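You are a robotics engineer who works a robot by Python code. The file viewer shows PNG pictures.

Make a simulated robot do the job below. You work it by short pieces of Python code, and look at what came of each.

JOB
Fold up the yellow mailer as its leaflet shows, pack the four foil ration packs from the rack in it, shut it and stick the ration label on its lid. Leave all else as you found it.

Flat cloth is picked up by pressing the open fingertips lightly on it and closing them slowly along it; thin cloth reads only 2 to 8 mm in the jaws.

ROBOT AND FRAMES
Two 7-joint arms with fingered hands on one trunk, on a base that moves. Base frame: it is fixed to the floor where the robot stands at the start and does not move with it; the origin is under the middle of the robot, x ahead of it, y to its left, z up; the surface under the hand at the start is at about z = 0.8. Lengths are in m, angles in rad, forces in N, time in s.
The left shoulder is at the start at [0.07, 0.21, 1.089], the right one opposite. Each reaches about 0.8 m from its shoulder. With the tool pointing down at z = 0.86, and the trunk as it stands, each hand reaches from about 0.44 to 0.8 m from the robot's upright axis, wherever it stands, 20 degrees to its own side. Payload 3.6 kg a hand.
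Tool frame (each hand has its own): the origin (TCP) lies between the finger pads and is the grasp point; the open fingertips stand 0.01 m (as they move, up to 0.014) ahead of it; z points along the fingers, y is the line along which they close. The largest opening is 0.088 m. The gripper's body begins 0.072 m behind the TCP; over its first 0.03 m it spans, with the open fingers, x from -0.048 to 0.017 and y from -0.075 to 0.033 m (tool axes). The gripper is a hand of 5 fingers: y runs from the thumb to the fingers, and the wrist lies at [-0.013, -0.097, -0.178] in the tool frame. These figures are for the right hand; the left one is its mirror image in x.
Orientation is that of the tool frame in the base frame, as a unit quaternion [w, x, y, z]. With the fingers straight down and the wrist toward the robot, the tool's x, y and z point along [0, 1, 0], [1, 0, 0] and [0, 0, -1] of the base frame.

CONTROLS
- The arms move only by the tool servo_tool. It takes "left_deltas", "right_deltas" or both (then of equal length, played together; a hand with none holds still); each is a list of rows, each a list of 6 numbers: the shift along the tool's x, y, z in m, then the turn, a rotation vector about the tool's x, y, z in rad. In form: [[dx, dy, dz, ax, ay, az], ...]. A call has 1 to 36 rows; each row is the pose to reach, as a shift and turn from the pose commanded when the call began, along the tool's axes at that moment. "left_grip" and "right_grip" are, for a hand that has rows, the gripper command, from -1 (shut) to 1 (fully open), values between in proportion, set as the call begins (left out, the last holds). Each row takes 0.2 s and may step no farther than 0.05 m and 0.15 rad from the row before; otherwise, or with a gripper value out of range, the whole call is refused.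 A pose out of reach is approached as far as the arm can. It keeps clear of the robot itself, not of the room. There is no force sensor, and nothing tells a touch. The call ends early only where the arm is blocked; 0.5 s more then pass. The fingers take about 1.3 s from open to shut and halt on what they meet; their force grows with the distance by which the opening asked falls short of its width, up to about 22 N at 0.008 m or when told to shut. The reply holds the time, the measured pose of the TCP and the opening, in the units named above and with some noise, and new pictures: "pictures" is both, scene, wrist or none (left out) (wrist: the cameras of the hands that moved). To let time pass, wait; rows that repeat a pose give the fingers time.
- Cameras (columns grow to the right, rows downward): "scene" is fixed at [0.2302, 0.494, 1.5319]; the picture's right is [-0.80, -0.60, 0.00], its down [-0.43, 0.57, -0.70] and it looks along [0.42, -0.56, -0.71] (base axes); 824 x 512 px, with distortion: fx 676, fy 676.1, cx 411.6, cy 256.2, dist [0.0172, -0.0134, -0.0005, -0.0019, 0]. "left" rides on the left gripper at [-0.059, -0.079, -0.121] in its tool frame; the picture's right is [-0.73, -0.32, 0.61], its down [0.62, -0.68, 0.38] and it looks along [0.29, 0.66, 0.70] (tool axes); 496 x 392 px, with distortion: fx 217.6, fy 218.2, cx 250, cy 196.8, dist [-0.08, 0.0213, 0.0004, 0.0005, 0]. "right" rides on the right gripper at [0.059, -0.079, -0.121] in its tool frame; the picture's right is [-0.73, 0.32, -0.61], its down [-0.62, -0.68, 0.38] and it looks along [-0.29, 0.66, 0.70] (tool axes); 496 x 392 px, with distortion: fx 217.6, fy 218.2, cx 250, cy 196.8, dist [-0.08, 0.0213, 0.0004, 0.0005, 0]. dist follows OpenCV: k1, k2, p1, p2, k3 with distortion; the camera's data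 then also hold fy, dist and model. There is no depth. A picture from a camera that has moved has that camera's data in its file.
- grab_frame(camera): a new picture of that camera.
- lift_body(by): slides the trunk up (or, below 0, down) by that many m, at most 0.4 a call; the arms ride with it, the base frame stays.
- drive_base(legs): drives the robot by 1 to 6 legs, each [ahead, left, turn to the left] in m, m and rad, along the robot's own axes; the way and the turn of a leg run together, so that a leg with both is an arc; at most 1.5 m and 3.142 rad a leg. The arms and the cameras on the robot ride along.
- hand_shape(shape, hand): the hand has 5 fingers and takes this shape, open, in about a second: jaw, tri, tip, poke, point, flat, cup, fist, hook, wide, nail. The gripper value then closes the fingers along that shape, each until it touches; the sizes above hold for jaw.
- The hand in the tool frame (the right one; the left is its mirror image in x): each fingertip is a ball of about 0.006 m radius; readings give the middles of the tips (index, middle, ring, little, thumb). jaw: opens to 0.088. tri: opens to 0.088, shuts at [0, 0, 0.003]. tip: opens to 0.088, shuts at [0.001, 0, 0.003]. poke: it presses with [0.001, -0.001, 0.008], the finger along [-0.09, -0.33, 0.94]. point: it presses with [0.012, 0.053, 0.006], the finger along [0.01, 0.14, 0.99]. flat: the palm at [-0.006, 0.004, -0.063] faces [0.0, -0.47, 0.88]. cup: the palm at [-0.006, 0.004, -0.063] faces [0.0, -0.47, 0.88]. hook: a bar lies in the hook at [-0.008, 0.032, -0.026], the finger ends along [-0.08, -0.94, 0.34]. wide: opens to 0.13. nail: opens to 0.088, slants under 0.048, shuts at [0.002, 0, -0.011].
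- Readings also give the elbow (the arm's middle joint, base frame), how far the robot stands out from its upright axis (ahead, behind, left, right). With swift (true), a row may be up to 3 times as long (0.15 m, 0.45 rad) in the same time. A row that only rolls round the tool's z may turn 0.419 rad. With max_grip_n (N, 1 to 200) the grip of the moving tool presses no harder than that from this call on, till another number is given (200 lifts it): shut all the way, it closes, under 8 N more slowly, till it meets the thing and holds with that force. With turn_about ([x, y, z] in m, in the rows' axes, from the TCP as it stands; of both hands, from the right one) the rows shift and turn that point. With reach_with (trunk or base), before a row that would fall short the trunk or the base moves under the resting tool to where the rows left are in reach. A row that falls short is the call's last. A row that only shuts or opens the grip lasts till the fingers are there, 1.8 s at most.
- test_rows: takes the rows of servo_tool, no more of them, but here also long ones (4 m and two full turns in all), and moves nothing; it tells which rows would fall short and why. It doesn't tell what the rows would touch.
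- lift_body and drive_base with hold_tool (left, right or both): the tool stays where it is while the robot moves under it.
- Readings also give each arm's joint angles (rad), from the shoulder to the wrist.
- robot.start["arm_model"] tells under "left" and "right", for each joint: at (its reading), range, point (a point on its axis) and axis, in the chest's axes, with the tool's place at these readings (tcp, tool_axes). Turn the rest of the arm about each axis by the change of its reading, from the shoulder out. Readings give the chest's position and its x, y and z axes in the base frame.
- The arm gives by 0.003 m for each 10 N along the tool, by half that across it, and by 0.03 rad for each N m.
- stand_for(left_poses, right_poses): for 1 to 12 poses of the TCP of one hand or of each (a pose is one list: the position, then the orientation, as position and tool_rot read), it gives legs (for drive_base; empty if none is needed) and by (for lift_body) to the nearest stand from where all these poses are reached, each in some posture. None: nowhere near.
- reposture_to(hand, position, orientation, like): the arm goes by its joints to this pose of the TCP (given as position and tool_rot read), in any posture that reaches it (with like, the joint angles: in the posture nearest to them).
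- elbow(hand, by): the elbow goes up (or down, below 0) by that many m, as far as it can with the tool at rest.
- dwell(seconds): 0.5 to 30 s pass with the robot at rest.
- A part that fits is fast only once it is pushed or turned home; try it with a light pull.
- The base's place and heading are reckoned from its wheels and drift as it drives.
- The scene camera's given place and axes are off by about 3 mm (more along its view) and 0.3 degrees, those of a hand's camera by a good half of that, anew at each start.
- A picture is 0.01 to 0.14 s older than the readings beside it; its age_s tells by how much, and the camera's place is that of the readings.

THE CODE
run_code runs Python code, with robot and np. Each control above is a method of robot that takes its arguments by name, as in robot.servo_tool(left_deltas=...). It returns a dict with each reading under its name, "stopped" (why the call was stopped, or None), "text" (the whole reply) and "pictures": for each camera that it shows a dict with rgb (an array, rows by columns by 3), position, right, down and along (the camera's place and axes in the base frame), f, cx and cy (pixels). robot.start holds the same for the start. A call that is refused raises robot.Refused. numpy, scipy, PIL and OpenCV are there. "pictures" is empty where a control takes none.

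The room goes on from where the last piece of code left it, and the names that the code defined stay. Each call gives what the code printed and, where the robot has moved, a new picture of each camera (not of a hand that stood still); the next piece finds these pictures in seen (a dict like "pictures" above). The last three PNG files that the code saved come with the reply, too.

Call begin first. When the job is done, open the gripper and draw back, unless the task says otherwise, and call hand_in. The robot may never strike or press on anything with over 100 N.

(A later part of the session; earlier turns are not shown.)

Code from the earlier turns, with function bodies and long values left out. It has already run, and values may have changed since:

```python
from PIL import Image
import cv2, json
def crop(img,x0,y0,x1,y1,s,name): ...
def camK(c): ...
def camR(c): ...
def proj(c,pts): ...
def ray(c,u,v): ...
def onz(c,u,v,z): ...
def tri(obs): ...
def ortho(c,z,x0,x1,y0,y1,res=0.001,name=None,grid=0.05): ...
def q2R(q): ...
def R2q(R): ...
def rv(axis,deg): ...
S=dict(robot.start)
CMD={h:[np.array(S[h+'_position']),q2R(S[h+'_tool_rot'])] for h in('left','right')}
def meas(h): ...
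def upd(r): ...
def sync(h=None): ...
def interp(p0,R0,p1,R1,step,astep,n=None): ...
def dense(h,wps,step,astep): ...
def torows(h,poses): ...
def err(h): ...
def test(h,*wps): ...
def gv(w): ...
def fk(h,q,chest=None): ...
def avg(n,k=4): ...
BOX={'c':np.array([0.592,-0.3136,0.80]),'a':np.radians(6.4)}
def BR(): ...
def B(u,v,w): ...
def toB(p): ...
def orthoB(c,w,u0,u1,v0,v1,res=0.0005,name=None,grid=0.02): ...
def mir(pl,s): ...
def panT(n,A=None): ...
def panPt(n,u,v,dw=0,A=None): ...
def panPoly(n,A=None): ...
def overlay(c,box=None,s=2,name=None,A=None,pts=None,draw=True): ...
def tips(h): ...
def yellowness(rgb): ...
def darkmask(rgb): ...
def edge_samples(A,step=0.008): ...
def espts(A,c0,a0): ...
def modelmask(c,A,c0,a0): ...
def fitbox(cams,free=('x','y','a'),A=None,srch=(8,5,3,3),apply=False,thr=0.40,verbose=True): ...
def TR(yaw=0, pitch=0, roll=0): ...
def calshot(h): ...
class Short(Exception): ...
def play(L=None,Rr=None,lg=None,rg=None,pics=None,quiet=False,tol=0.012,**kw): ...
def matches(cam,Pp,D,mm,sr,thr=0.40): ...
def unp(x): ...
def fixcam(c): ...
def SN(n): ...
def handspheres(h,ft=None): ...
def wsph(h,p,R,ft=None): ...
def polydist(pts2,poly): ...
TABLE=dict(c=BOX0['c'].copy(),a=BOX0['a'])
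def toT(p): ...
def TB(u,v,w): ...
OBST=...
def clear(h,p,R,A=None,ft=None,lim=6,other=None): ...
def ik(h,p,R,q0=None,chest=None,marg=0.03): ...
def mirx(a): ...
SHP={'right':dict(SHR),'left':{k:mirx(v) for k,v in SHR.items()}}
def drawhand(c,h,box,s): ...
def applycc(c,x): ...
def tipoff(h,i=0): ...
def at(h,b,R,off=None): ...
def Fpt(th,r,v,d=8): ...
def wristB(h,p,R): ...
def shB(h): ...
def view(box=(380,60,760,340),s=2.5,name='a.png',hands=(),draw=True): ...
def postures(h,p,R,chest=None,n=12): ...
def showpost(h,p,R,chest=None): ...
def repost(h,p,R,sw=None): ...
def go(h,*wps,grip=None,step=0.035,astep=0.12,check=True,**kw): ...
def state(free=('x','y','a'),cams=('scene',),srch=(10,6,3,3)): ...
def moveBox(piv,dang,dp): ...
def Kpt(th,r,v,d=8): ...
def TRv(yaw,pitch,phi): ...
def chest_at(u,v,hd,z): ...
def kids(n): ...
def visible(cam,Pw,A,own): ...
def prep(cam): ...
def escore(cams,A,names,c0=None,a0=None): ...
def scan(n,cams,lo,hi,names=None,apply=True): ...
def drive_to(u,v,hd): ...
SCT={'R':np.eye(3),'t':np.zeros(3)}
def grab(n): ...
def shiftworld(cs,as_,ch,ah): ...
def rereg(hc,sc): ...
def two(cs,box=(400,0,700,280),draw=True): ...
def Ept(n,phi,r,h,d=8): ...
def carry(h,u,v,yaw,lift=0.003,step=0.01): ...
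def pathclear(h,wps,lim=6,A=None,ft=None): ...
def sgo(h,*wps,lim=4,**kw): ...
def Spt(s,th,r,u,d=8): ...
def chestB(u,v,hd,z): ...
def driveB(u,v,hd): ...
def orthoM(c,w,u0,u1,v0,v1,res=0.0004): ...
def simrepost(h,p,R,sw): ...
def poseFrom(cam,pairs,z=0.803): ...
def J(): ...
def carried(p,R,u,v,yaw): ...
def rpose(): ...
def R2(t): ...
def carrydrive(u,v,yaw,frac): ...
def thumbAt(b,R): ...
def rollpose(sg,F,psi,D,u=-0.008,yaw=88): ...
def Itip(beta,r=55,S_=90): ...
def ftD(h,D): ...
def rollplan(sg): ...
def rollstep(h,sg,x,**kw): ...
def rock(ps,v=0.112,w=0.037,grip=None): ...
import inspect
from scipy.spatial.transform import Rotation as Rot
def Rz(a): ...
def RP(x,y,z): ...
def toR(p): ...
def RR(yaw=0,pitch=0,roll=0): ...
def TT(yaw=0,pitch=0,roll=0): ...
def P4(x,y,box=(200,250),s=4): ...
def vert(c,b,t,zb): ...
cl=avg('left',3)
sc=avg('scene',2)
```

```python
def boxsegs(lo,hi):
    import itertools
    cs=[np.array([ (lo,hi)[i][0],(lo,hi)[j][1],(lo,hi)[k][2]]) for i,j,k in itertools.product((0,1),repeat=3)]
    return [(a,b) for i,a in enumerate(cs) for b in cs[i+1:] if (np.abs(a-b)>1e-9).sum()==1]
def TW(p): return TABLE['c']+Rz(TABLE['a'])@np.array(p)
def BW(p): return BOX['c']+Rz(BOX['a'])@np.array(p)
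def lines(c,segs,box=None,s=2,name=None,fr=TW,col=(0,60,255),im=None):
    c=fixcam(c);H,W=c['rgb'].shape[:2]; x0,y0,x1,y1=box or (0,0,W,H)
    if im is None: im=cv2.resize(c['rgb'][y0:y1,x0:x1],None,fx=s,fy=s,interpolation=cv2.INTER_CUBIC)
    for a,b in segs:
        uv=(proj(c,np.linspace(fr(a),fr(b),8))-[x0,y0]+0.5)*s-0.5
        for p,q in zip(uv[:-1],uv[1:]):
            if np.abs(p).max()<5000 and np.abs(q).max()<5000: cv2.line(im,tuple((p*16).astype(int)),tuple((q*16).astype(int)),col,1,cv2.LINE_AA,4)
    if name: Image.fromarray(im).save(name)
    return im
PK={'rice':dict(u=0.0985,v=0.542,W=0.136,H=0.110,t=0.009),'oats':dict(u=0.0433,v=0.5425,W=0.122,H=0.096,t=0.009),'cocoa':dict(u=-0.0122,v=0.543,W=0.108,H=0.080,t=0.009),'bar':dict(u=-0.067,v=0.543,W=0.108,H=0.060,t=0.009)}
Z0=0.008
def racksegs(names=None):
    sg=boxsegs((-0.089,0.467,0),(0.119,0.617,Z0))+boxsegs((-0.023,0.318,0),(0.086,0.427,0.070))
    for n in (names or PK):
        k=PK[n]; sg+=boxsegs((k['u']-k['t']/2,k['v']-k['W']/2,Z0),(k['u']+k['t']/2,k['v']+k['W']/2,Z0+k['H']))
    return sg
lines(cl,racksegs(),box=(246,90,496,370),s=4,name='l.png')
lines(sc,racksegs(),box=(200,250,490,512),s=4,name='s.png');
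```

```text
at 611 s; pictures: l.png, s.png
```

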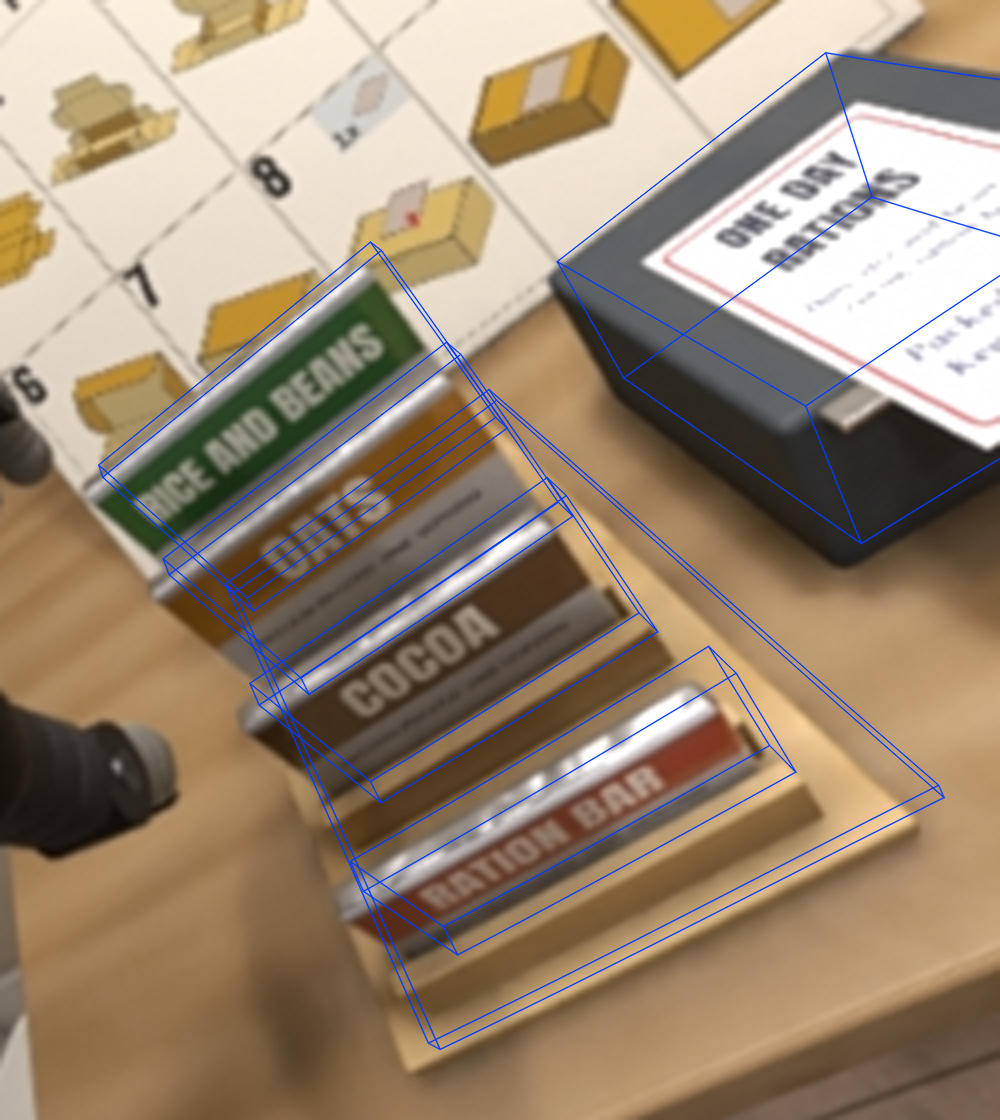

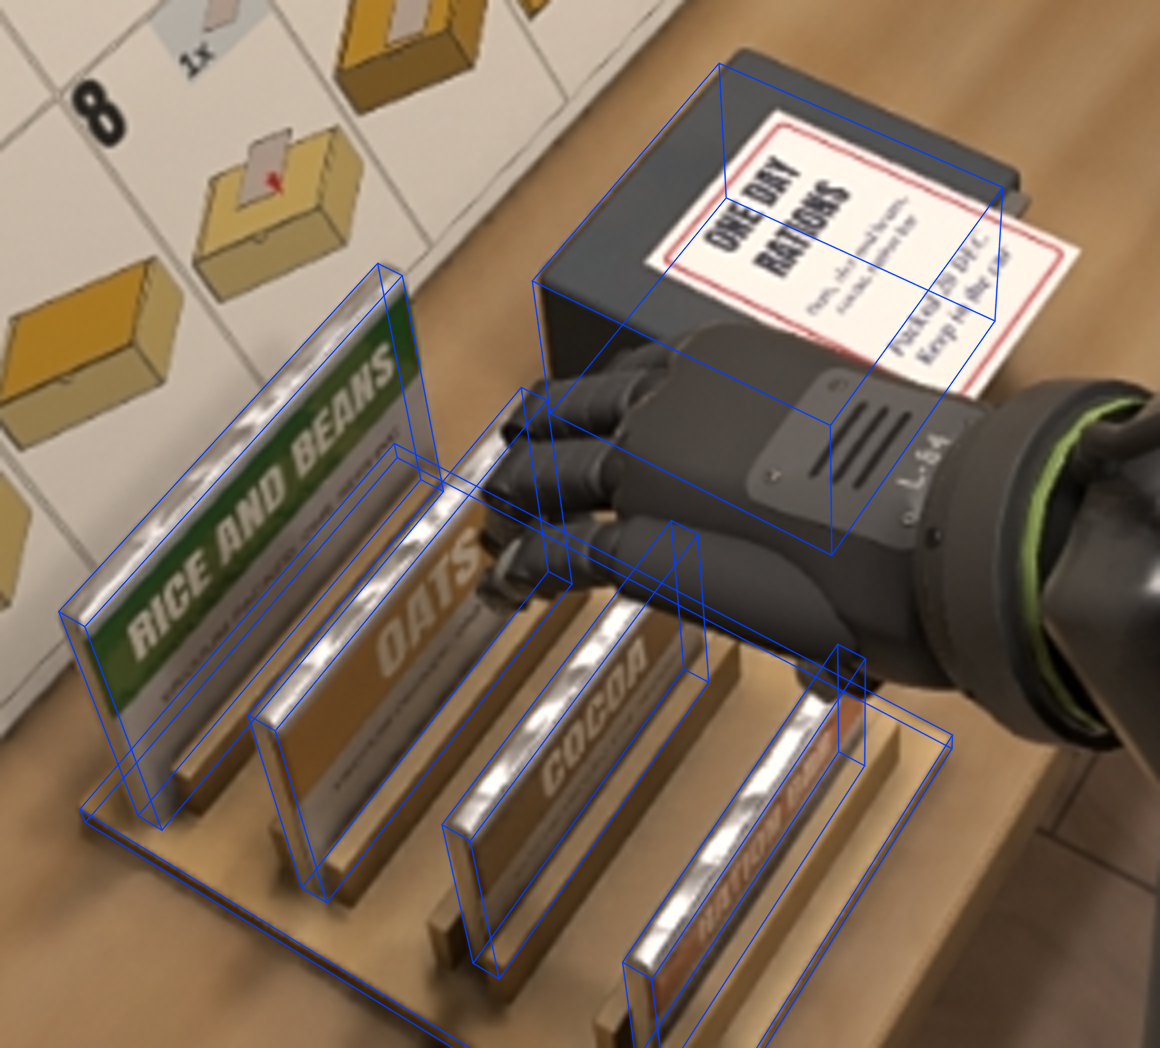

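```python
V=[cl]
go('left',(TB(0.02,0.66,0.24),TT(0,5,0))); upd(robot.dwell(seconds=0.5)); V.append(avg('left',3)); J()
go('left',(TB(-0.03,0.50,0.24),TT(25,10,0))); upd(robot.dwell(seconds=0.5)); V.append(avg('left',3)); J()
lines(V[1],racksegs(),box=(216,60,496,392),s=4,name='a.png')
lines(V[2],racksegs(),box=(216,60,496,392),s=4,name='b.png');
```

```text
left B [292.7 734.4 240.5] errB [-0.5 -0.1  0.5] deg [-0.3  0.1 -0. ] op 0.0489 t 615.0
qL [1.564, 1.173, -1.67, 1.878, 0.976, -0.949, 0.916] qR [0.271, 1.745, -1.628, 2.351, -0.623, -1.063, 2.396]
left B [190.6 602.4 240.3] errB [ 0.8 -0.3  0.3] deg [ 0.1  0.2 -0. ] op 0.0489 t 618.1
qL [1.983, 0.539, -2.196, 2.103, 0.908, -1.412, 2.131] qR [0.271, 1.744, -1.63, 2.349, -0.625, -1.065, 2.396]
at 619 s; pictures: scene, left, a.png, b.png
```

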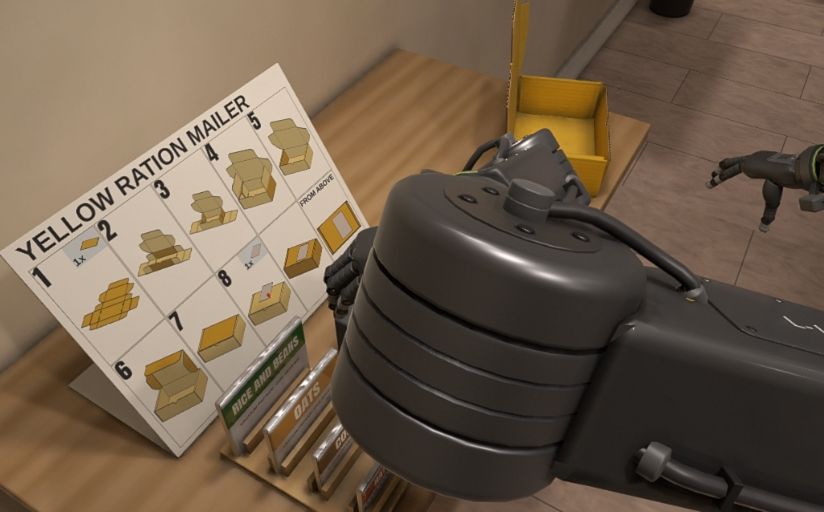

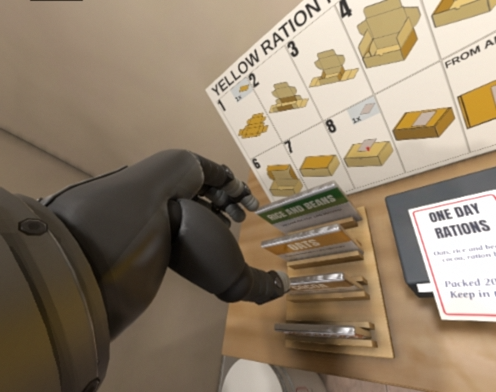

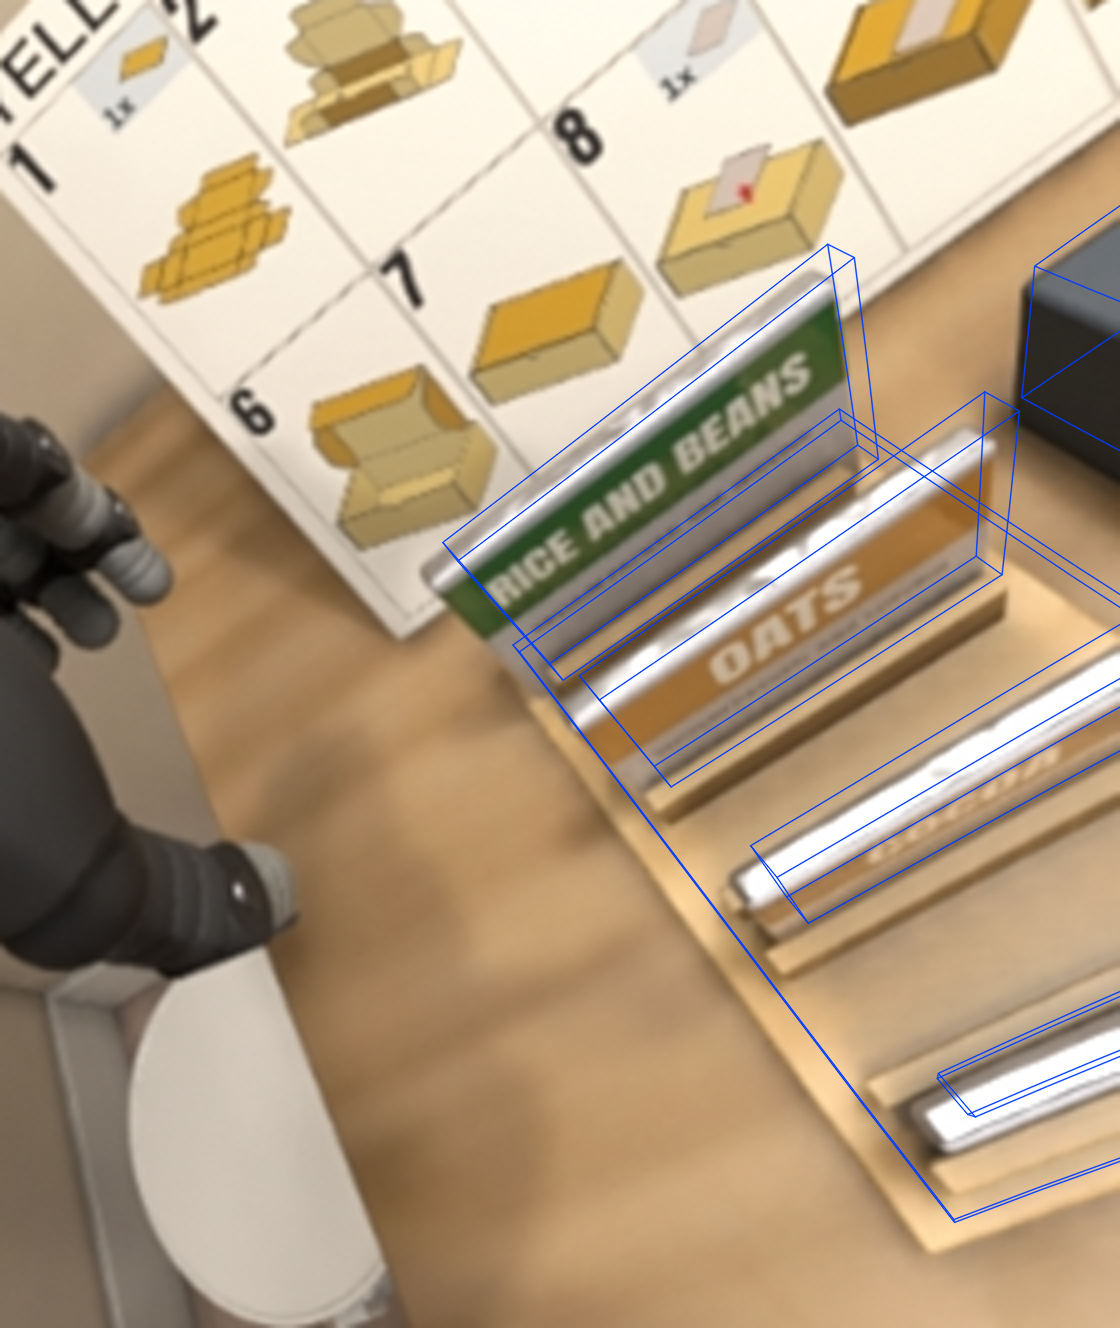

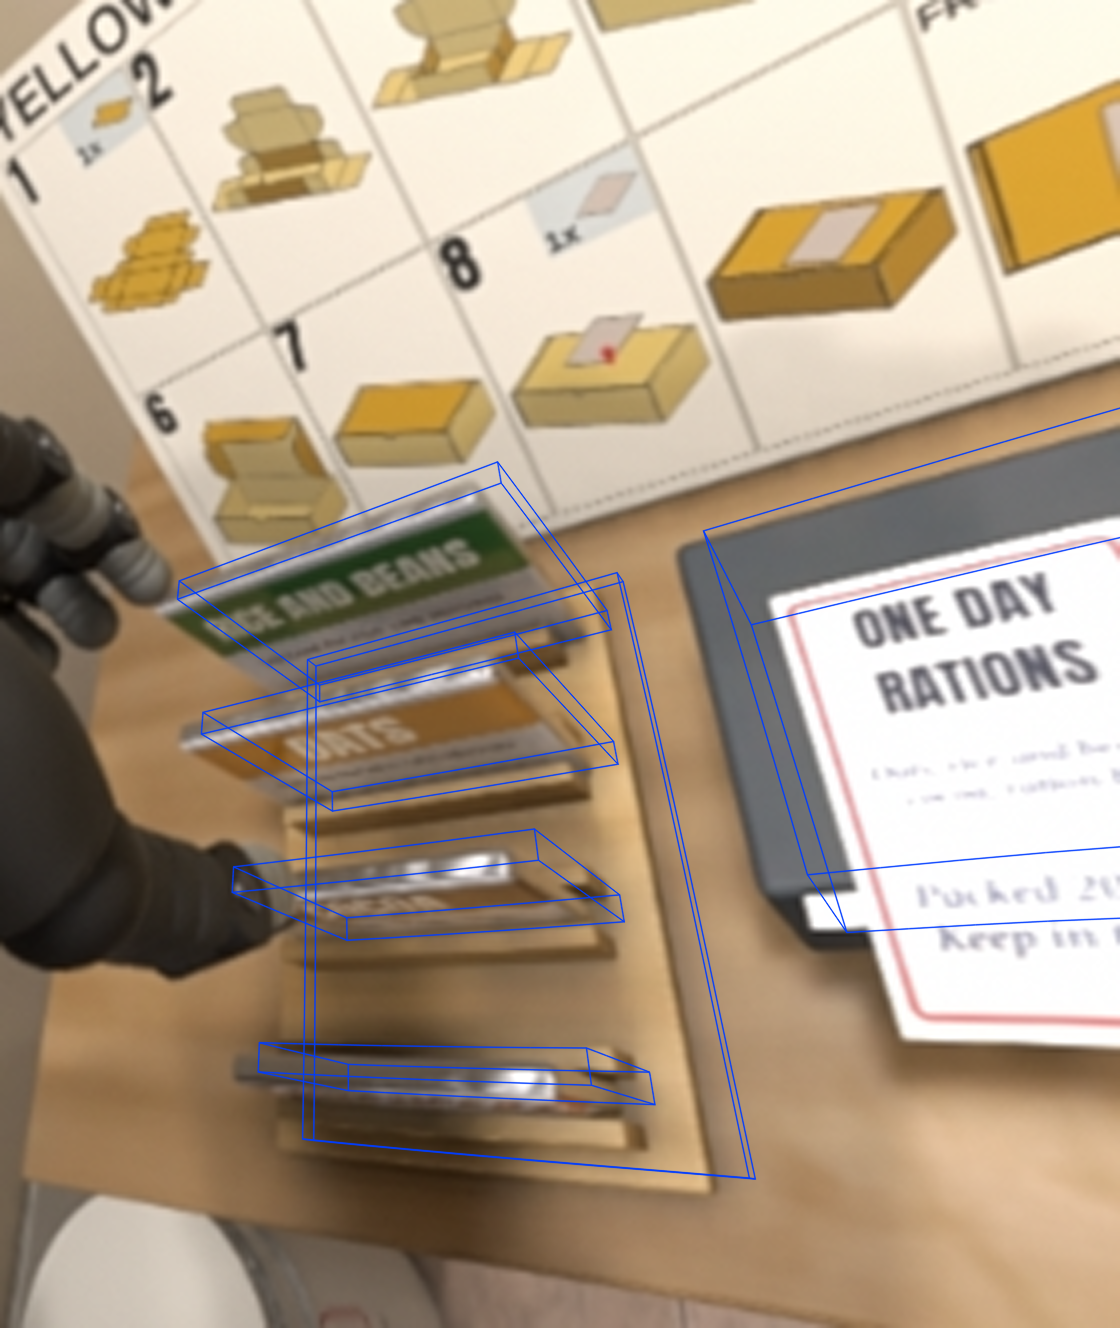

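```python
o0=(246,90);o1=(216,60)
obs={'plFR':[(0,918,822),(2,712,1191)],'plFL':[(0,412,1068),(1,932,1252),(2,280,1150)],'labBL':[(0,643,262),(2,770,598)],
'riceR':[(0,365,268),(1,826,278),(2,478,487)],'riceL':[(0,86,490),(1,430,577)],'oatsR':[(0,441,373),(1,985,433),(2,495,668)],'oatsL':[(0,152,588),(1,565,718),(2,183,742)],
'cocR':[(0,540,516),(2,506,862)],'cocL':[(0,243,712),(1,742,890)],'barR':[(0,700,688),(2,555,1080)],'barL':[(0,335,895),(1,925,1128),(2,238,1066)]}
for n,o in obs.items():
    r=tri([(V[i],*P4(x,y,o0 if i==0 else o1)) for i,x,y in o]); 
    p=r[0] if isinstance(r,tuple) else r
    print(n,toT(p).round(4), r[1:] if isinstance(r,tuple) else '')
print('label scene', [toT(onz(sc,*P4(x,y),0.871)).round(4) for x,y in [(645,262),(778,108),(1082,247),(962,418)]])
print('label hand', [toT(onz(V[2],*P4(x,y,o1),0.871)).round(4) for x,y in [(770,598),(903,1038)]],[toT(onz(V[0],*P4(x,y,o0),0.871)).round(4) for x,y in [(643,262),(858,102)]])
```

```text
plFR [-0.0935  0.4771  0.0077] ([0.0004748453110454975, 0.00047484531104557054],)
plFL [-0.0931  0.6256  0.0087] ([0.0011117805738238235, 0.0007414718332993097, 0.0009093620079758316],)
labBL [0.0534 0.415  0.0748] ([0.00042783532707116063, 0.0004278353270711505],)
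riceR [0.096  0.4818 0.1159] ([0.0007712136706543206, 0.0005074300368660177, 0.0010550495665360448],)
riceL [0.0963 0.6197 0.1164] ([4.737053759715809e-05, 4.737053759720526e-05],)
oatsR [0.0389 0.4896 0.1023] ([0.00011214611020695774, 0.0006681926317673427, 0.0007265165363237935],)
oatsL [0.0392 0.6131 0.1029] ([0.0012026210733808624, 0.001250907812093718, 0.0014379913465552168],)
cocR [-0.0165  0.4982  0.0873] ([0.00048027395912826485, 0.0004802739591283808],)
cocL [-0.0144  0.6045  0.0855] ([0.0010651479832761589, 0.0010651479832762475],)
barR [-0.0709  0.4977  0.0697] ([0.0002167763817250516, 0.00021677638172510849],)
barL [-0.0696  0.6058  0.0678] ([0.0012416713587258144, 0.001115782289022039, 0.0005705887479662145],)
label scene [array([0.0591, 0.4034, 0.071 ]), array([0.0574, 0.3262, 0.071 ]), array([-0.057 ,  0.3281,  0.071 ]), array([-0.0562,  0.4053,  0.071 ])]
label hand [array([0.0559, 0.4154, 0.071 ]), array([-0.0607,  0.4178,  0.071 ])] [array([0.0571, 0.413 , 0.071 ]), array([0.056 , 0.3351, 0.071 ])]
at 619 s; pictures: none, as the robot has not moved
```

```python
def shiftT(du,dv,da=0.0,about=(0,0.5)):
    # the world is really displaced by (du,dv,da) in T axes, turning about the T point 'about'
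    c0=TB(about[0],about[1],0); c1=TB(about[0]+du,about[1]+dv,0); Rm=Rz(da); t=c1-Rm@c0
    SCT['R']=Rm@SCT['R']; SCT['t']=Rm@SCT['t']+t; TABLE['c']=Rm@TABLE['c']+t; TABLE['a']+=da; BOX['c']=Rm@BOX['c']+t; BOX['a']+=da
shiftT(-0.0037,0.009)
PK['rice'].update(u=0.0995,H=0.109);PK['oats'].update(u=0.043,H=0.095);PK['cocoa'].update(u=-0.012,H=0.079);PK['bar'].update(u=-0.0666,H=0.061)
print(SHP['left'].keys())
for n,k in PK.items():
    print(n); showpost('left',TB(k['u'],k['v']-0.008,Z0+k['H']-0.016),TT(0,0,0)); showpost('left',TB(k['u'],k['v']-0.008,Z0+k['H']+0.05),TT(0,0,0))
```

```text
dict_keys(['point', 'poke', 'flat', 'hook', 'nail', 'jaw', 'tri', 'fist'])
rice
left [(20, 0.16, 6), (40, 0.22, 6), (60, 0.32, 6), (80, 0.45, 6), (100, 0.61, 6), (120, 0.37, 3), (140, 0.02, 3)]
left [(20, -0.02, 6), (40, 0.05, 6), (60, 0.17, 6), (80, 0.33, 6), (100, 0.52, 6), (120, 0.36, 3), (140, 0.01, 3)]
oats
left [(20, 0.09, 6), (40, 0.15, 6), (60, 0.25, 6), (80, 0.38, 6), (100, 0.54, 6), (120, 0.32, 3), (140, -0.03, 3)]
left [(20, -0.1, 6), (40, -0.02, 6), (60, 0.1, 6), (80, 0.26, 6), (100, 0.45, 6), (120, 0.3, 3), (140, -0.05, 3)]
cocoa
left [(20, 0.06, 6), (40, 0.12, 6), (60, 0.21, 6), (80, 0.33, 6), (100, 0.47, 6), (120, 0.26, 3), (140, -0.07, 3)]
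left [(20, -0.14, 6), (40, -0.07, 6), (60, 0.05, 6), (80, 0.21, 6), (100, 0.39, 6), (120, 0.24, 3), (140, -0.1, 3)]
bar
left [(20, 0.08, 6), (40, 0.12, 6), (60, 0.2, 6), (80, 0.29, 6), (100, 0.4, 6), (120, 0.21, 3), (140, -0.11, 3)]
left [(20, -0.14, 6), (40, -0.08, 6), (60, 0.03, 6), (80, 0.17, 6), (100, 0.32, 6), (120, 0.18, 3), (140, -0.14, 3)]
at 619 s; pictures: none, as the robot has not moved
```

```python
k=PK['rice']
go('left',(TB(0.03,0.539,0.20),TT(0,0,0)),(TB(k['u'],0.539,0.145),TT(0,0,0)),grip=gv(0.036)); J()
upd(robot.dwell(seconds=0.5)); c=avg('left',2)
lines(c,racksegs(['rice','oats']),box=(150,60,496,392),s=3,name='a.png');
print(toT(meas('left')[0]), S['left_fingertips'])
```

```text
left B [324.5 592.6 145.1] errB [-0.2 -0.7  0.1] deg [-0.1  0.1  0.2] op 0.037 t 623.5
qL [1.677, 0.593, -2.145, 1.429, 1.051, -0.707, 1.223] qR [0.271, 1.744, -1.632, 2.349, -0.627, -1.066, 2.398]
[0.0994 0.5381 0.1449] [[-0.0044, 0.0237, 0.0024], [0.0084, 0.0241, 0.0031], [0.0231, 0.0238, 0.0007], [0.0364, 0.027, -0.0101], [0.0002, -0.0254, 0.0023]]
at 625 s; pictures: scene, left, a.png
```

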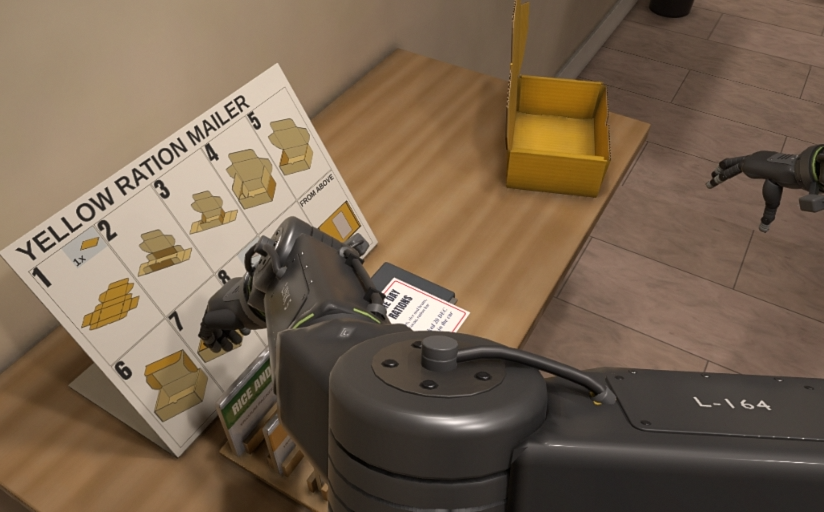

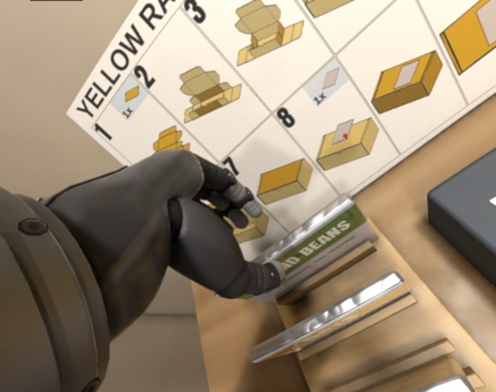

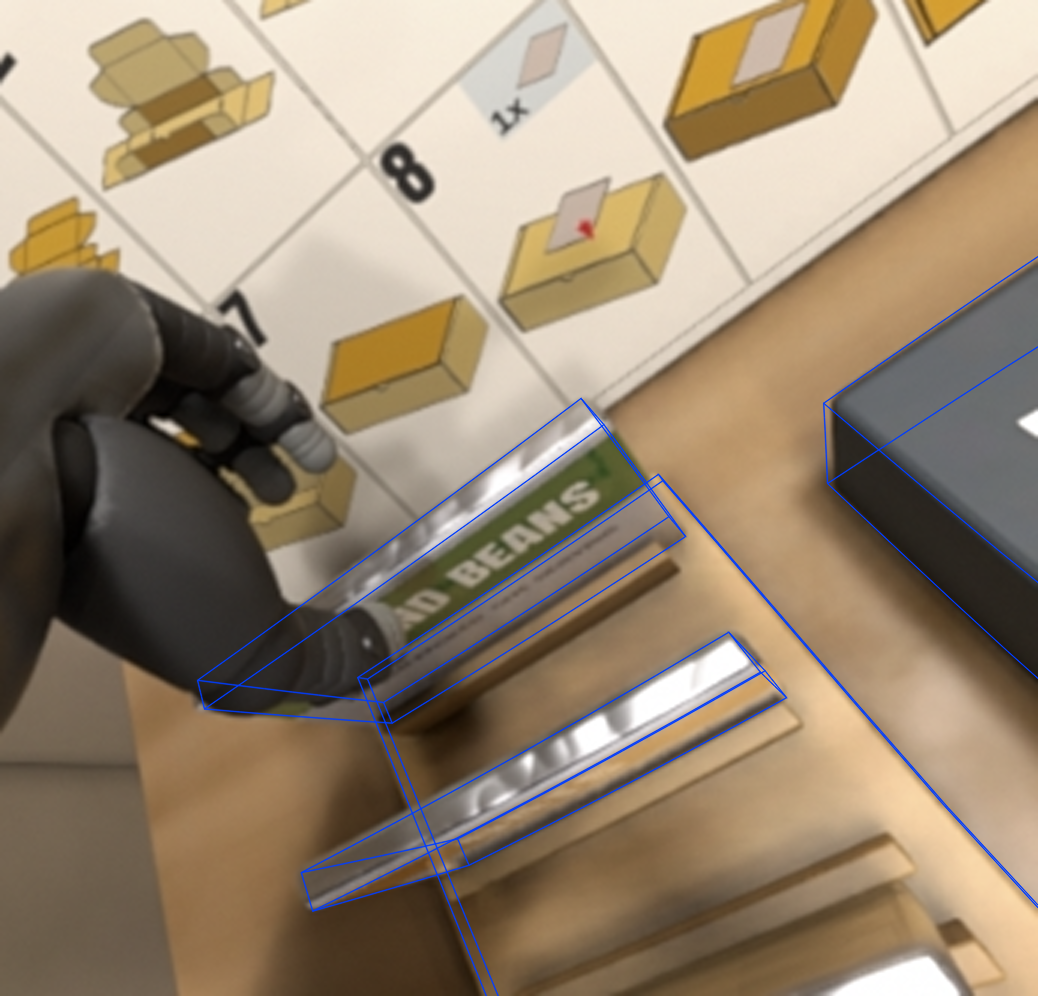

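```python
def pick(n,d=0.018,force=16,lift=0.075):
    k=PK[n]; top=Z0+k['H']; R=TT(0,0,0); v=k['v']-0.003
    go('left',(TB(k['u'],v,top+0.012),R),(TB(k['u'],v,top-d),R),step=0.015)
    play(L=[CMD['left']]*2,lg=-1,max_grip_n=force)
    upd(robot.dwell(seconds=0.6)); print('op',S['left_opening'],S['left_fingertips'],err('left'))
    k['d']=top-toT(meas('left')[0])[2]
    if not 0.004<S['left_opening']<0.016: raise Short()
    go('left',(TB(k['u'],v,top-d+0.03),R),step=0.008)
    go('left',(TB(k['u'],v,top-d+lift),R),step=0.02)
    print('op',S['left_opening'],k['d'])
pick('rice',lift=0.05)
```

```text
left B [324.7 593.1  99.6] errB [-0.  -0.1  0.6] deg [0.  0.  0.2] op 0.037 t 628.5
left B [324.5 593.2  99.8] errB [-0.2 -0.   0.8] deg [0.  0.  0.1] op 0.004 t 630.9
op 0.0022 [[-0.0006, 0.004, 0.0025], [0.0092, 0.0051, 0.0032], [0.0228, 0.0061, -0.0008], [0.0368, 0.003, -0.0104], [0.0, -0.0129, 0.0025]] (array([-0.0001,  0.0004,  0.001 ]), array([ 0.0765,  0.0853, -0.24  ]))
Traceback (most recent call last):
  File "code119", line 12, in <module>
    pick('rice',lift=0.05)
    ~~~~^^^^^^^^^^^^^^^^^^
  File "code119", line 8, in pick
    if not 0.004<S['left_opening']<0.016: raise Short()
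                                          ^^^^^^^^^^^^^
Short
at 632 s; pictures: scene, left
```

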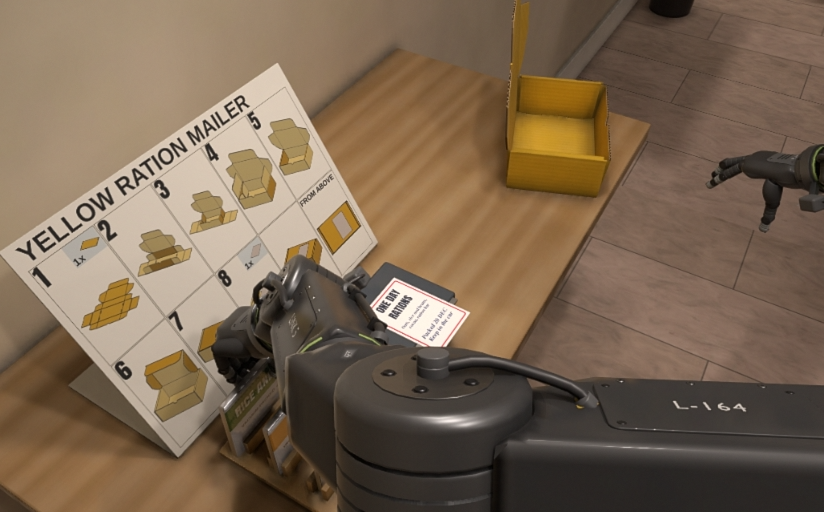

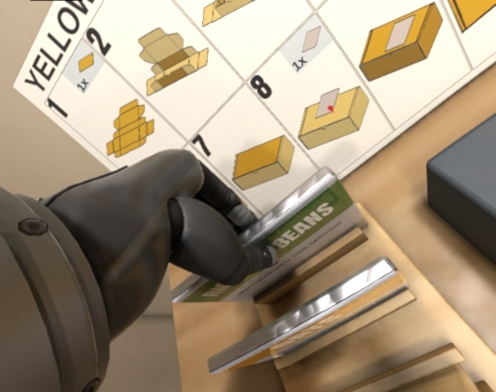

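```python
k=PK['rice']; top=Z0+k['H']; R=TT(0,0,0)
go('left',(TB(k['u'],0.539,top-0.018+0.035),R),step=0.008)
print(S['left_opening'],S['left_fingertips'])
```

```text
left B [326.2 592.9 133.7] errB [ 1.5 -0.4 -0.3] deg [ 0.2  0.  -0.1] op 0.0014 t 635.3
0.0014 [[-0.0041, 0.0056, 0.0038], [0.0102, 0.0049, 0.0032], [0.0229, 0.0039, -0.0008], [0.0357, 0.0013, -0.0109], [-0.0007, -0.0118, 0.0024]]
at 635 s; pictures: scene, left
```

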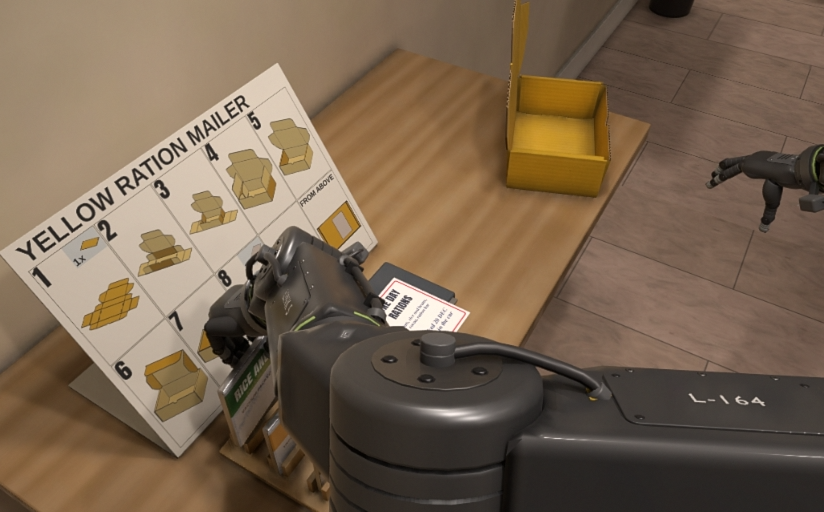

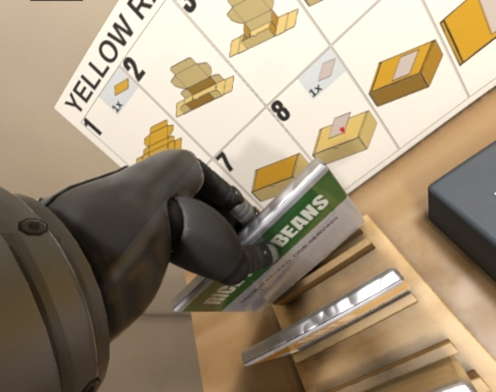

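```python
go('left',(TB(k['u'],0.539,0.225),TT(0,0,0)),step=0.02)
go('left',(TB(0.0,0.545,0.23),TT(0,8,0)),step=0.025); J()
upd(robot.dwell(seconds=0.5)); c=avg('left',3); print(S['left_opening'],S['left_fingertips'])
overlay(c,box=(150,100,450,350),s=4,name='a.png',draw=False); pH,RH=meas('left')
```

```text
left B [325.9 593.2 226.7] errB [ 1.2 -0.1  1.7] deg [ 0.2  0.  -0.1] op 0.0008 t 639.1
left B [236.7 635.3 230.4] errB [3.  1.2 0.4] deg [-0.2 -0.   0.2] op 0.0006 t 640.7
qL [1.925, 0.906, -2.171, 2.066, 0.752, -0.965, 1.52] qR [0.272, 1.747, -1.628, 2.353, -0.621, -1.063, 2.395]
0.0006 [[-0.0043, 0.0052, 0.0038], [0.0092, 0.0043, 0.0031], [0.0229, 0.0039, -0.0008], [0.036, 0.0019, -0.0098], [0.0002, -0.0129, 0.0031]]
at 642 s; pictures: scene, left, a.png
```

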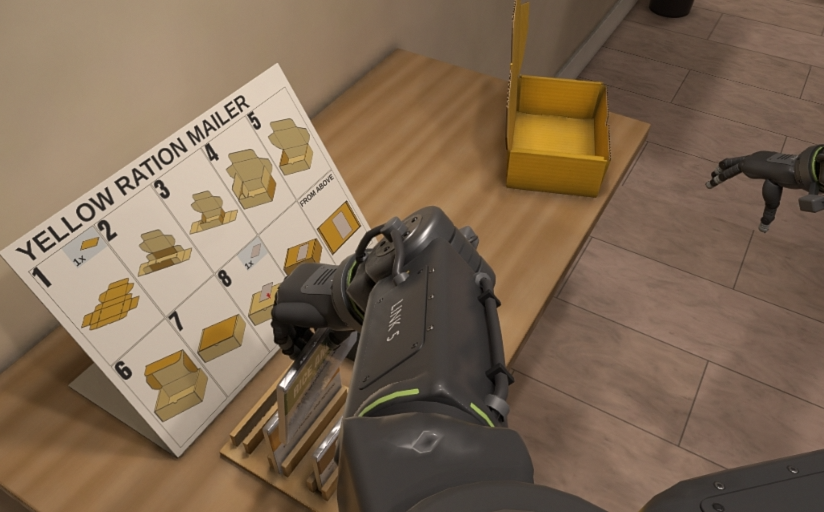

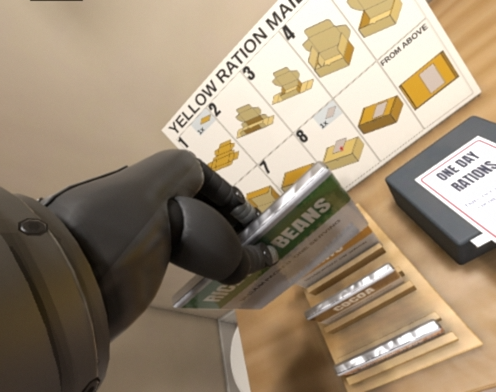

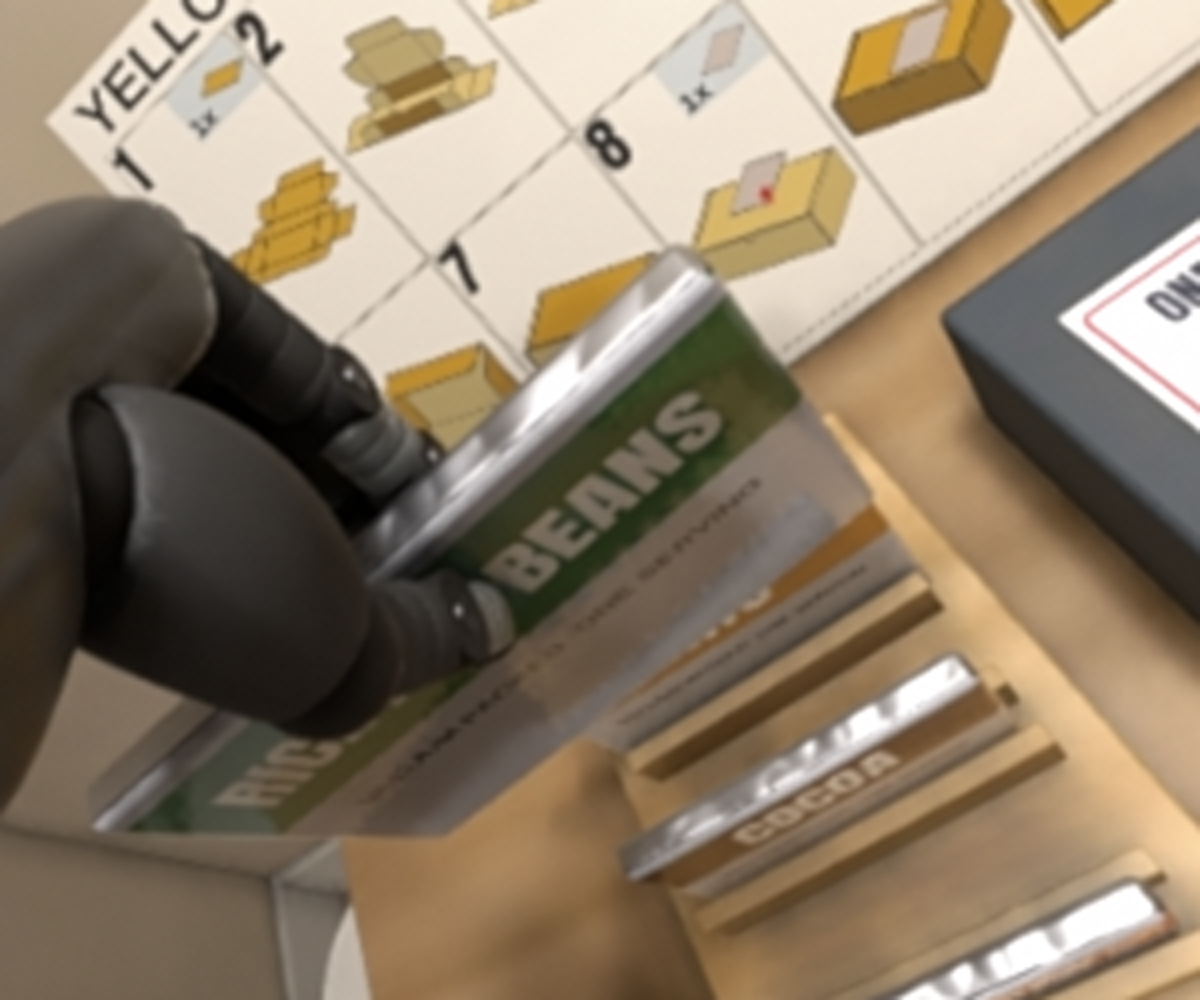

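```python
from scipy.optimize import least_squares
def inhand(c,n,pix,pH,RH,d=0.018):
    # pix: TR,TL,BL,BR of the front (thumb side) face; pack frame = tool axes, origin at the middle of its top edge
    k=PK[n]; W=k['W']-0.002;H=k['H']-0.002;t=k['t']
    M=np.array([[-W/2,-t/2,0.001],[W/2,-t/2,0.001],[W/2,-t/2,H+0.001],[-W/2,-t/2,H+0.001]])
    def f(x):
        Pw=(M@Rot.from_rotvec(x[3:]).as_matrix().T+x[:3])@RH.T+pH
        r=[(proj(c,Pw[i:i+1])[0]-np.array(pix[i])) for i in range(4) if pix[i] is not None]
        Rm=Rot.from_rotvec(x[3:]).as_matrix()
        return np.r_[np.ravel(r),(x[:3]-[0.003,-0.003,-d])*150,x[3:]*2]
    r=least_squares(f,[0.003,-0.003,-d,0,0,0]); k['ph']=r.x[:3]; k['Rh']=Rot.from_rotvec(r.x[3:]).as_matrix()
    print(n,'pos',(r.x[:3]*1e3).round(1),'rot',np.degrees(r.x[3:]).round(1),'res',r.fun.round(1))
o=(150,100)
inhand(c,'rice',[P4(724,288,o),P4(97,831,o),P4(448,835,o),P4(872,497,o)],pH,RH)
print(toT(B(-0.5,-0.16,0)), np.degrees(BOX['a']-TABLE['a']))
for uu,vv in[(-0.55,-0.2),(-0.52,-0.15),(-0.52,-0.08)]:
  for hd in (0,-10,-21):
    print(uu,vv,hd,toT(B(uu,vv,0)).round(3))
    for pp,RR_ in[(B(0.03,0,0.09),TR(0,20,0)),(B(-0.0,0,0.02),TR(0,0,0)),(B(-0.02,0,0.2),TR(0,10,0))]:
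        showpost('left',pp,RR_,chestB(uu,vv,hd,1.245))
```

```text
rice pos [  4.3  -8.4 -20.7] rot [-1.7  0.6 -4.4] res [-0.3 -0.7  0.7  0.6 -0.7 -0.9  0.3  1.1  0.2 -0.8 -0.4 -0.1  0.  -0.2]
[-0.4052 -0.4574  0.    ] 20.72843040665418
-0.55 -0.2 0 [-0.438 -0.513  0.   ]
left [(20, 0.48, 6), (40, 0.48, 6), (60, 0.49, 6), (80, 0.5, 6), (100, 0.51, 6), (120, 0.27, 3), (140, -0.08, 3)]
left [(20, 0.25, 6), (40, 0.3, 6), (60, 0.38, 6), (80, 0.48, 6), (100, 0.6, 6), (120, 0.32, 3), (140, -0.04, 3)]
left [(20, -0.15, 6), (40, -0.07, 6), (60, 0.04, 6), (80, 0.19, 6), (100, 0.35, 6), (120, 0.16, 3), (140, -0.16, 3)]
-0.55 -0.2 -10 [-0.438 -0.513  0.   ]
left [(20, 0.46, 6), (40, 0.47, 6), (60, 0.48, 6), (80, 0.48, 6), (100, 0.47, 6), (120, 0.24, 3), (140, -0.17, 3)]
left [(20, 0.23, 6), (40, 0.28, 6), (60, 0.36, 6), (80, 0.45, 6), (100, 0.56, 6), (120, 0.32, 3), (140, -0.1, 3)]
left [(20, -0.18, 6), (40, -0.1, 6), (60, 0.02, 6), (80, 0.17, 6), (100, 0.28, 4), (120, -0.1, 3), (140, -0.4, 3)]
-0.55 -0.2 -21 [-0.438 -0.513  0.   ]
left [(20, 0.47, 6), (40, 0.49, 4), (60, -3.75, 3), (80, -4.02, 3), (100, -4.67, 3), (120, -6.06, 3), (140, -6.61, 3)]
left [(20, 0.22, 6), (40, 0.28, 6), (60, -0.7, 3), (80, -1.02, 3), (100, -1.69, 3), (120, -2.75, 3), (140, -3.34, 3)]
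left [(20, -0.2, 6), (40, -0.1, 6), (60, 0.03, 6), (80, 0.16, 4), (100, -0.78, 1), (120, -2.28, 1), (140, -2.44, 1)]
-0.52 -0.15 0 [-0.427 -0.455  0.   ]
left [(20, 0.4, 6), (40, 0.37, 6), (60, 0.34, 6), (80, 0.33, 6), (100, 0.33, 6), (120, 0.24, 3), (140, -0.07, 3)]
left [(20, 0.2, 6), (40, 0.22, 6), (60, 0.28, 6), (80, 0.36, 6), (100, 0.46, 6), (120, 0.27, 3), (140, -0.05, 3)]
left [(20, -0.22, 6), (40, -0.18, 6), (60, -0.09, 6), (80, 0.03, 6), (100, 0.19, 6), (120, 0.22, 3), (140, -0.08, 3)]
-0.52 -0.15 -10 [-0.427 -0.455  0.   ]
left [(20, 0.4, 6), (40, 0.36, 6), (60, 0.32, 6), (80, 0.29, 6), (100, 0.27, 6), (120, 0.2, 3), (140, -0.15, 3)]
left [(20, 0.18, 6), (40, 0.21, 6), (60, 0.26, 6), (80, 0.33, 6), (100, 0.42, 6), (120, 0.26, 3), (140, -0.1, 3)]
left [(20, -0.26, 6), (40, -0.21, 6), (60, -0.12, 6), (80, 0.0, 6), (100, 0.14, 6), (120, 0.02, 3), (140, -0.27, 3)]
-0.52 -0.15 -21 [-0.427 -0.455  0.   ]
left [(20, 0.39, 4), (40, 0.39, 4), (60, -0.82, 3), (80, -1.18, 3), (100, -2.0, 3), (120, -2.97, 3), (140, -3.41, 3)]
left [(20, 0.19, 6), (40, 0.21, 6), (60, -0.88, 3), (80, -1.27, 3), (100, -2.01, 3), (120, -2.86, 3), (140, -3.32, 3)]
left [(20, -0.26, 6), (40, -0.21, 6), (60, -2.11, 1), (80, -2.01, 1), (100, -0.25, 1), (120, 0.04, 4), (140, 0.04, 4)]
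-0.52 -0.08 0 [-0.452 -0.39   0.   ]
left [(20, 0.32, 6), (40, 0.26, 6), (60, 0.21, 6), (80, 0.19, 6), (100, 0.2, 6), (120, 0.24, 6), (140, -0.02, 3)]
left [(20, 0.16, 6), (40, 0.16, 6), (60, 0.2, 6), (80, 0.28, 6), (100, 0.38, 6), (120, 0.27, 3), (140, -0.02, 3)]
left [(20, -0.27, 6), (40, -0.27, 6), (60, -0.2, 6), (80, -0.09, 6), (100, 0.06, 6), (120, 0.24, 6), (140, 0.06, 3)]
-0.52 -0.08 -10 [-0.452 -0.39   0.   ]
left [(20, 0.3, 6), (40, 0.22, 6), (60, 0.16, 6), (80, 0.13, 6), (100, 0.13, 6), (120, 0.15, 6), (140, -0.08, 3)]
left [(20, 0.13, 6), (40, 0.13, 6), (60, 0.16, 6), (80, 0.23, 6), (100, 0.32, 6), (120, 0.25, 3), (140, -0.06, 3)]
left [(20, -0.32, 6), (40, -0.32, 6), (60, -0.26, 6), (80, -0.15, 6), (100, -0.0, 6), (120, 0.17, 6), (140, -0.08, 3)]
-0.52 -0.08 -21 [-0.452 -0.39   0.   ]
left [(20, 0.31, 6), (40, 0.22, 6), (60, 0.15, 6), (80, 0.1, 6), (100, 0.07, 6), (120, 0.07, 6), (140, -0.17, 3)]
left [(20, 0.12, 6), (40, 0.12, 6), (60, 0.14, 6), (80, 0.19, 6), (100, 0.27, 6), (120, 0.24, 3), (140, -0.13, 3)]
left [(20, -0.35, 6), (40, -0.34, 6), (60, -0.29, 6), (80, -0.18, 6), (100, -0.05, 6), (120, -0.01, 3), (140, -0.29, 3)]
at 642 s; pictures: none, as the robot has not moved
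```

```python
print('bin',toT(onz(grab('scene'),672,16,0.0)))
print(toR(S['right_elbow']),toR(S['left_elbow']),S['stands out'])
r=robot.elbow(hand='right',by=-0.15); upd(r); print(toR(S['right_elbow']),S['stands out']); J()
drive_to(-0.62,0.0,0)
```

```text
bin [ 0.2259 -2.4571 -0.8   ]
[ 0.0616 -0.523   1.2681] [0.2712 0.4311 1.2997] [0.581, 0.267, 0.511, 0.583]
[-0.0134 -0.5106  1.2411] [0.581, 0.267, 0.509, 0.581]
qL [1.939, 0.899, -2.189, 2.065, 0.757, -0.958, 1.527] qR [1.304, 1.901, -2.498, 2.354, -0.56, -0.897, 2.098]
None [-0.0225, -0.3829, 0.109] [-0.6149 -0.0007  0.4422]
at 650 s; pictures: scene, right, left
```

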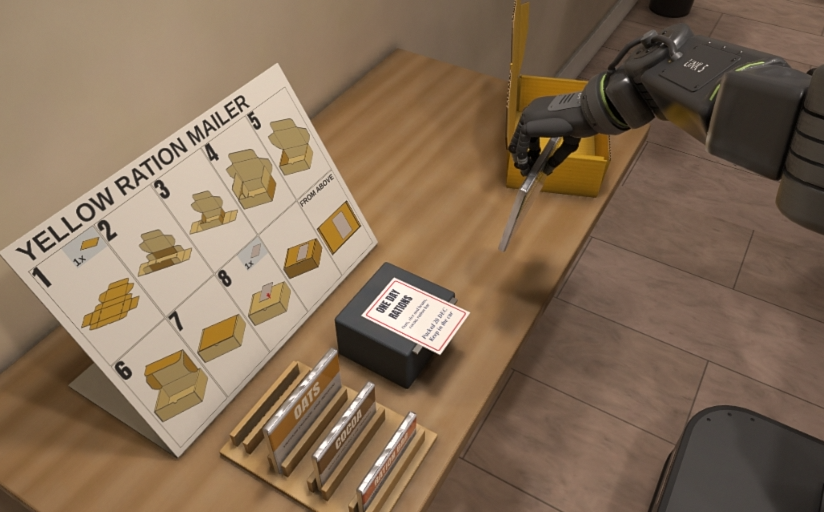

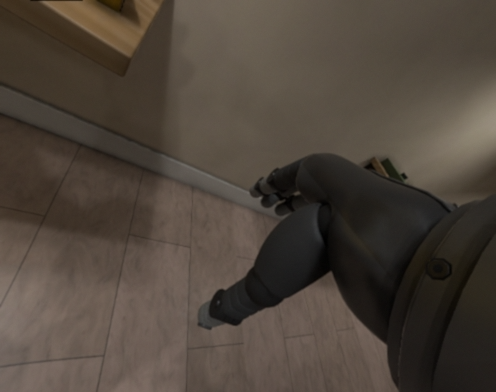

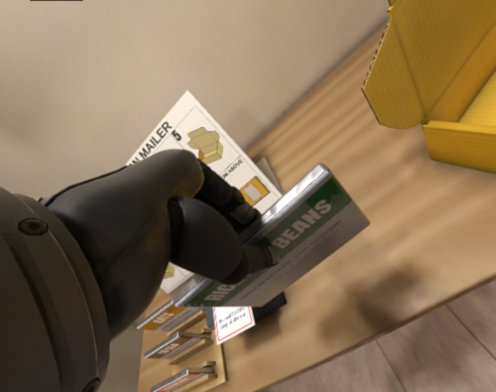

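```python
def legs_to(pts):
    # pts: list of (world xy, heading); first turn in place, then go straight
    x,y,th=S['robot x, y, heading']; legs=[]
    for p,h in pts:
        if abs(h-th)>0.005: legs.append([0.,0.,float(h-th)]); th=h
        d=np.array([p[0]-x,p[1]-y]); 
        if np.linalg.norm(d)>0.003: legs.append([float(d@[np.cos(th),np.sin(th)]),float(d@[-np.sin(th),np.cos(th)]),0.])
        x,y=p[0],p[1]
    r=upd(robot.drive_base(legs=legs)); upd(robot.dwell(seconds=0.7)); sync(); print(r['stopped'],S['robot x, y, heading'],'T',toT(S['chest position']).round(3),'B',toB(S['chest position']).round(3))
go('left',(RP(0.50,0.18,1.025),RR(0,12,0))); J()
legs_to([(B(-0.565,-0.11,0),BOX['a'])])
cl=avg('left',2); sc=avg('scene',2)
print(toB(meas('left')[0]))
overlay(cl,s=2,name='a.png'); overlay(sc,box=(450,0,700,230),s=3,name='s.png');
```

```text
left B [ -6.8 334.4 223.5] errB [-0.5  1.  -1.5] deg [-0.  -0.   0.2] op 0.0009 t 653.2
qL [1.881, 0.937, -2.168, 2.285, 0.548, -1.136, 1.707] qR [1.3, 1.902, -2.494, 2.354, -0.559, -0.897, 2.098]
None [0.1637, -0.8054, 0.47] T [-0.481 -0.443  0.444] B [-0.566 -0.12   0.444]
[-0.0679  0.0583  0.2246]
at 660 s; pictures: scene, right, left, a.png, s.png
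```

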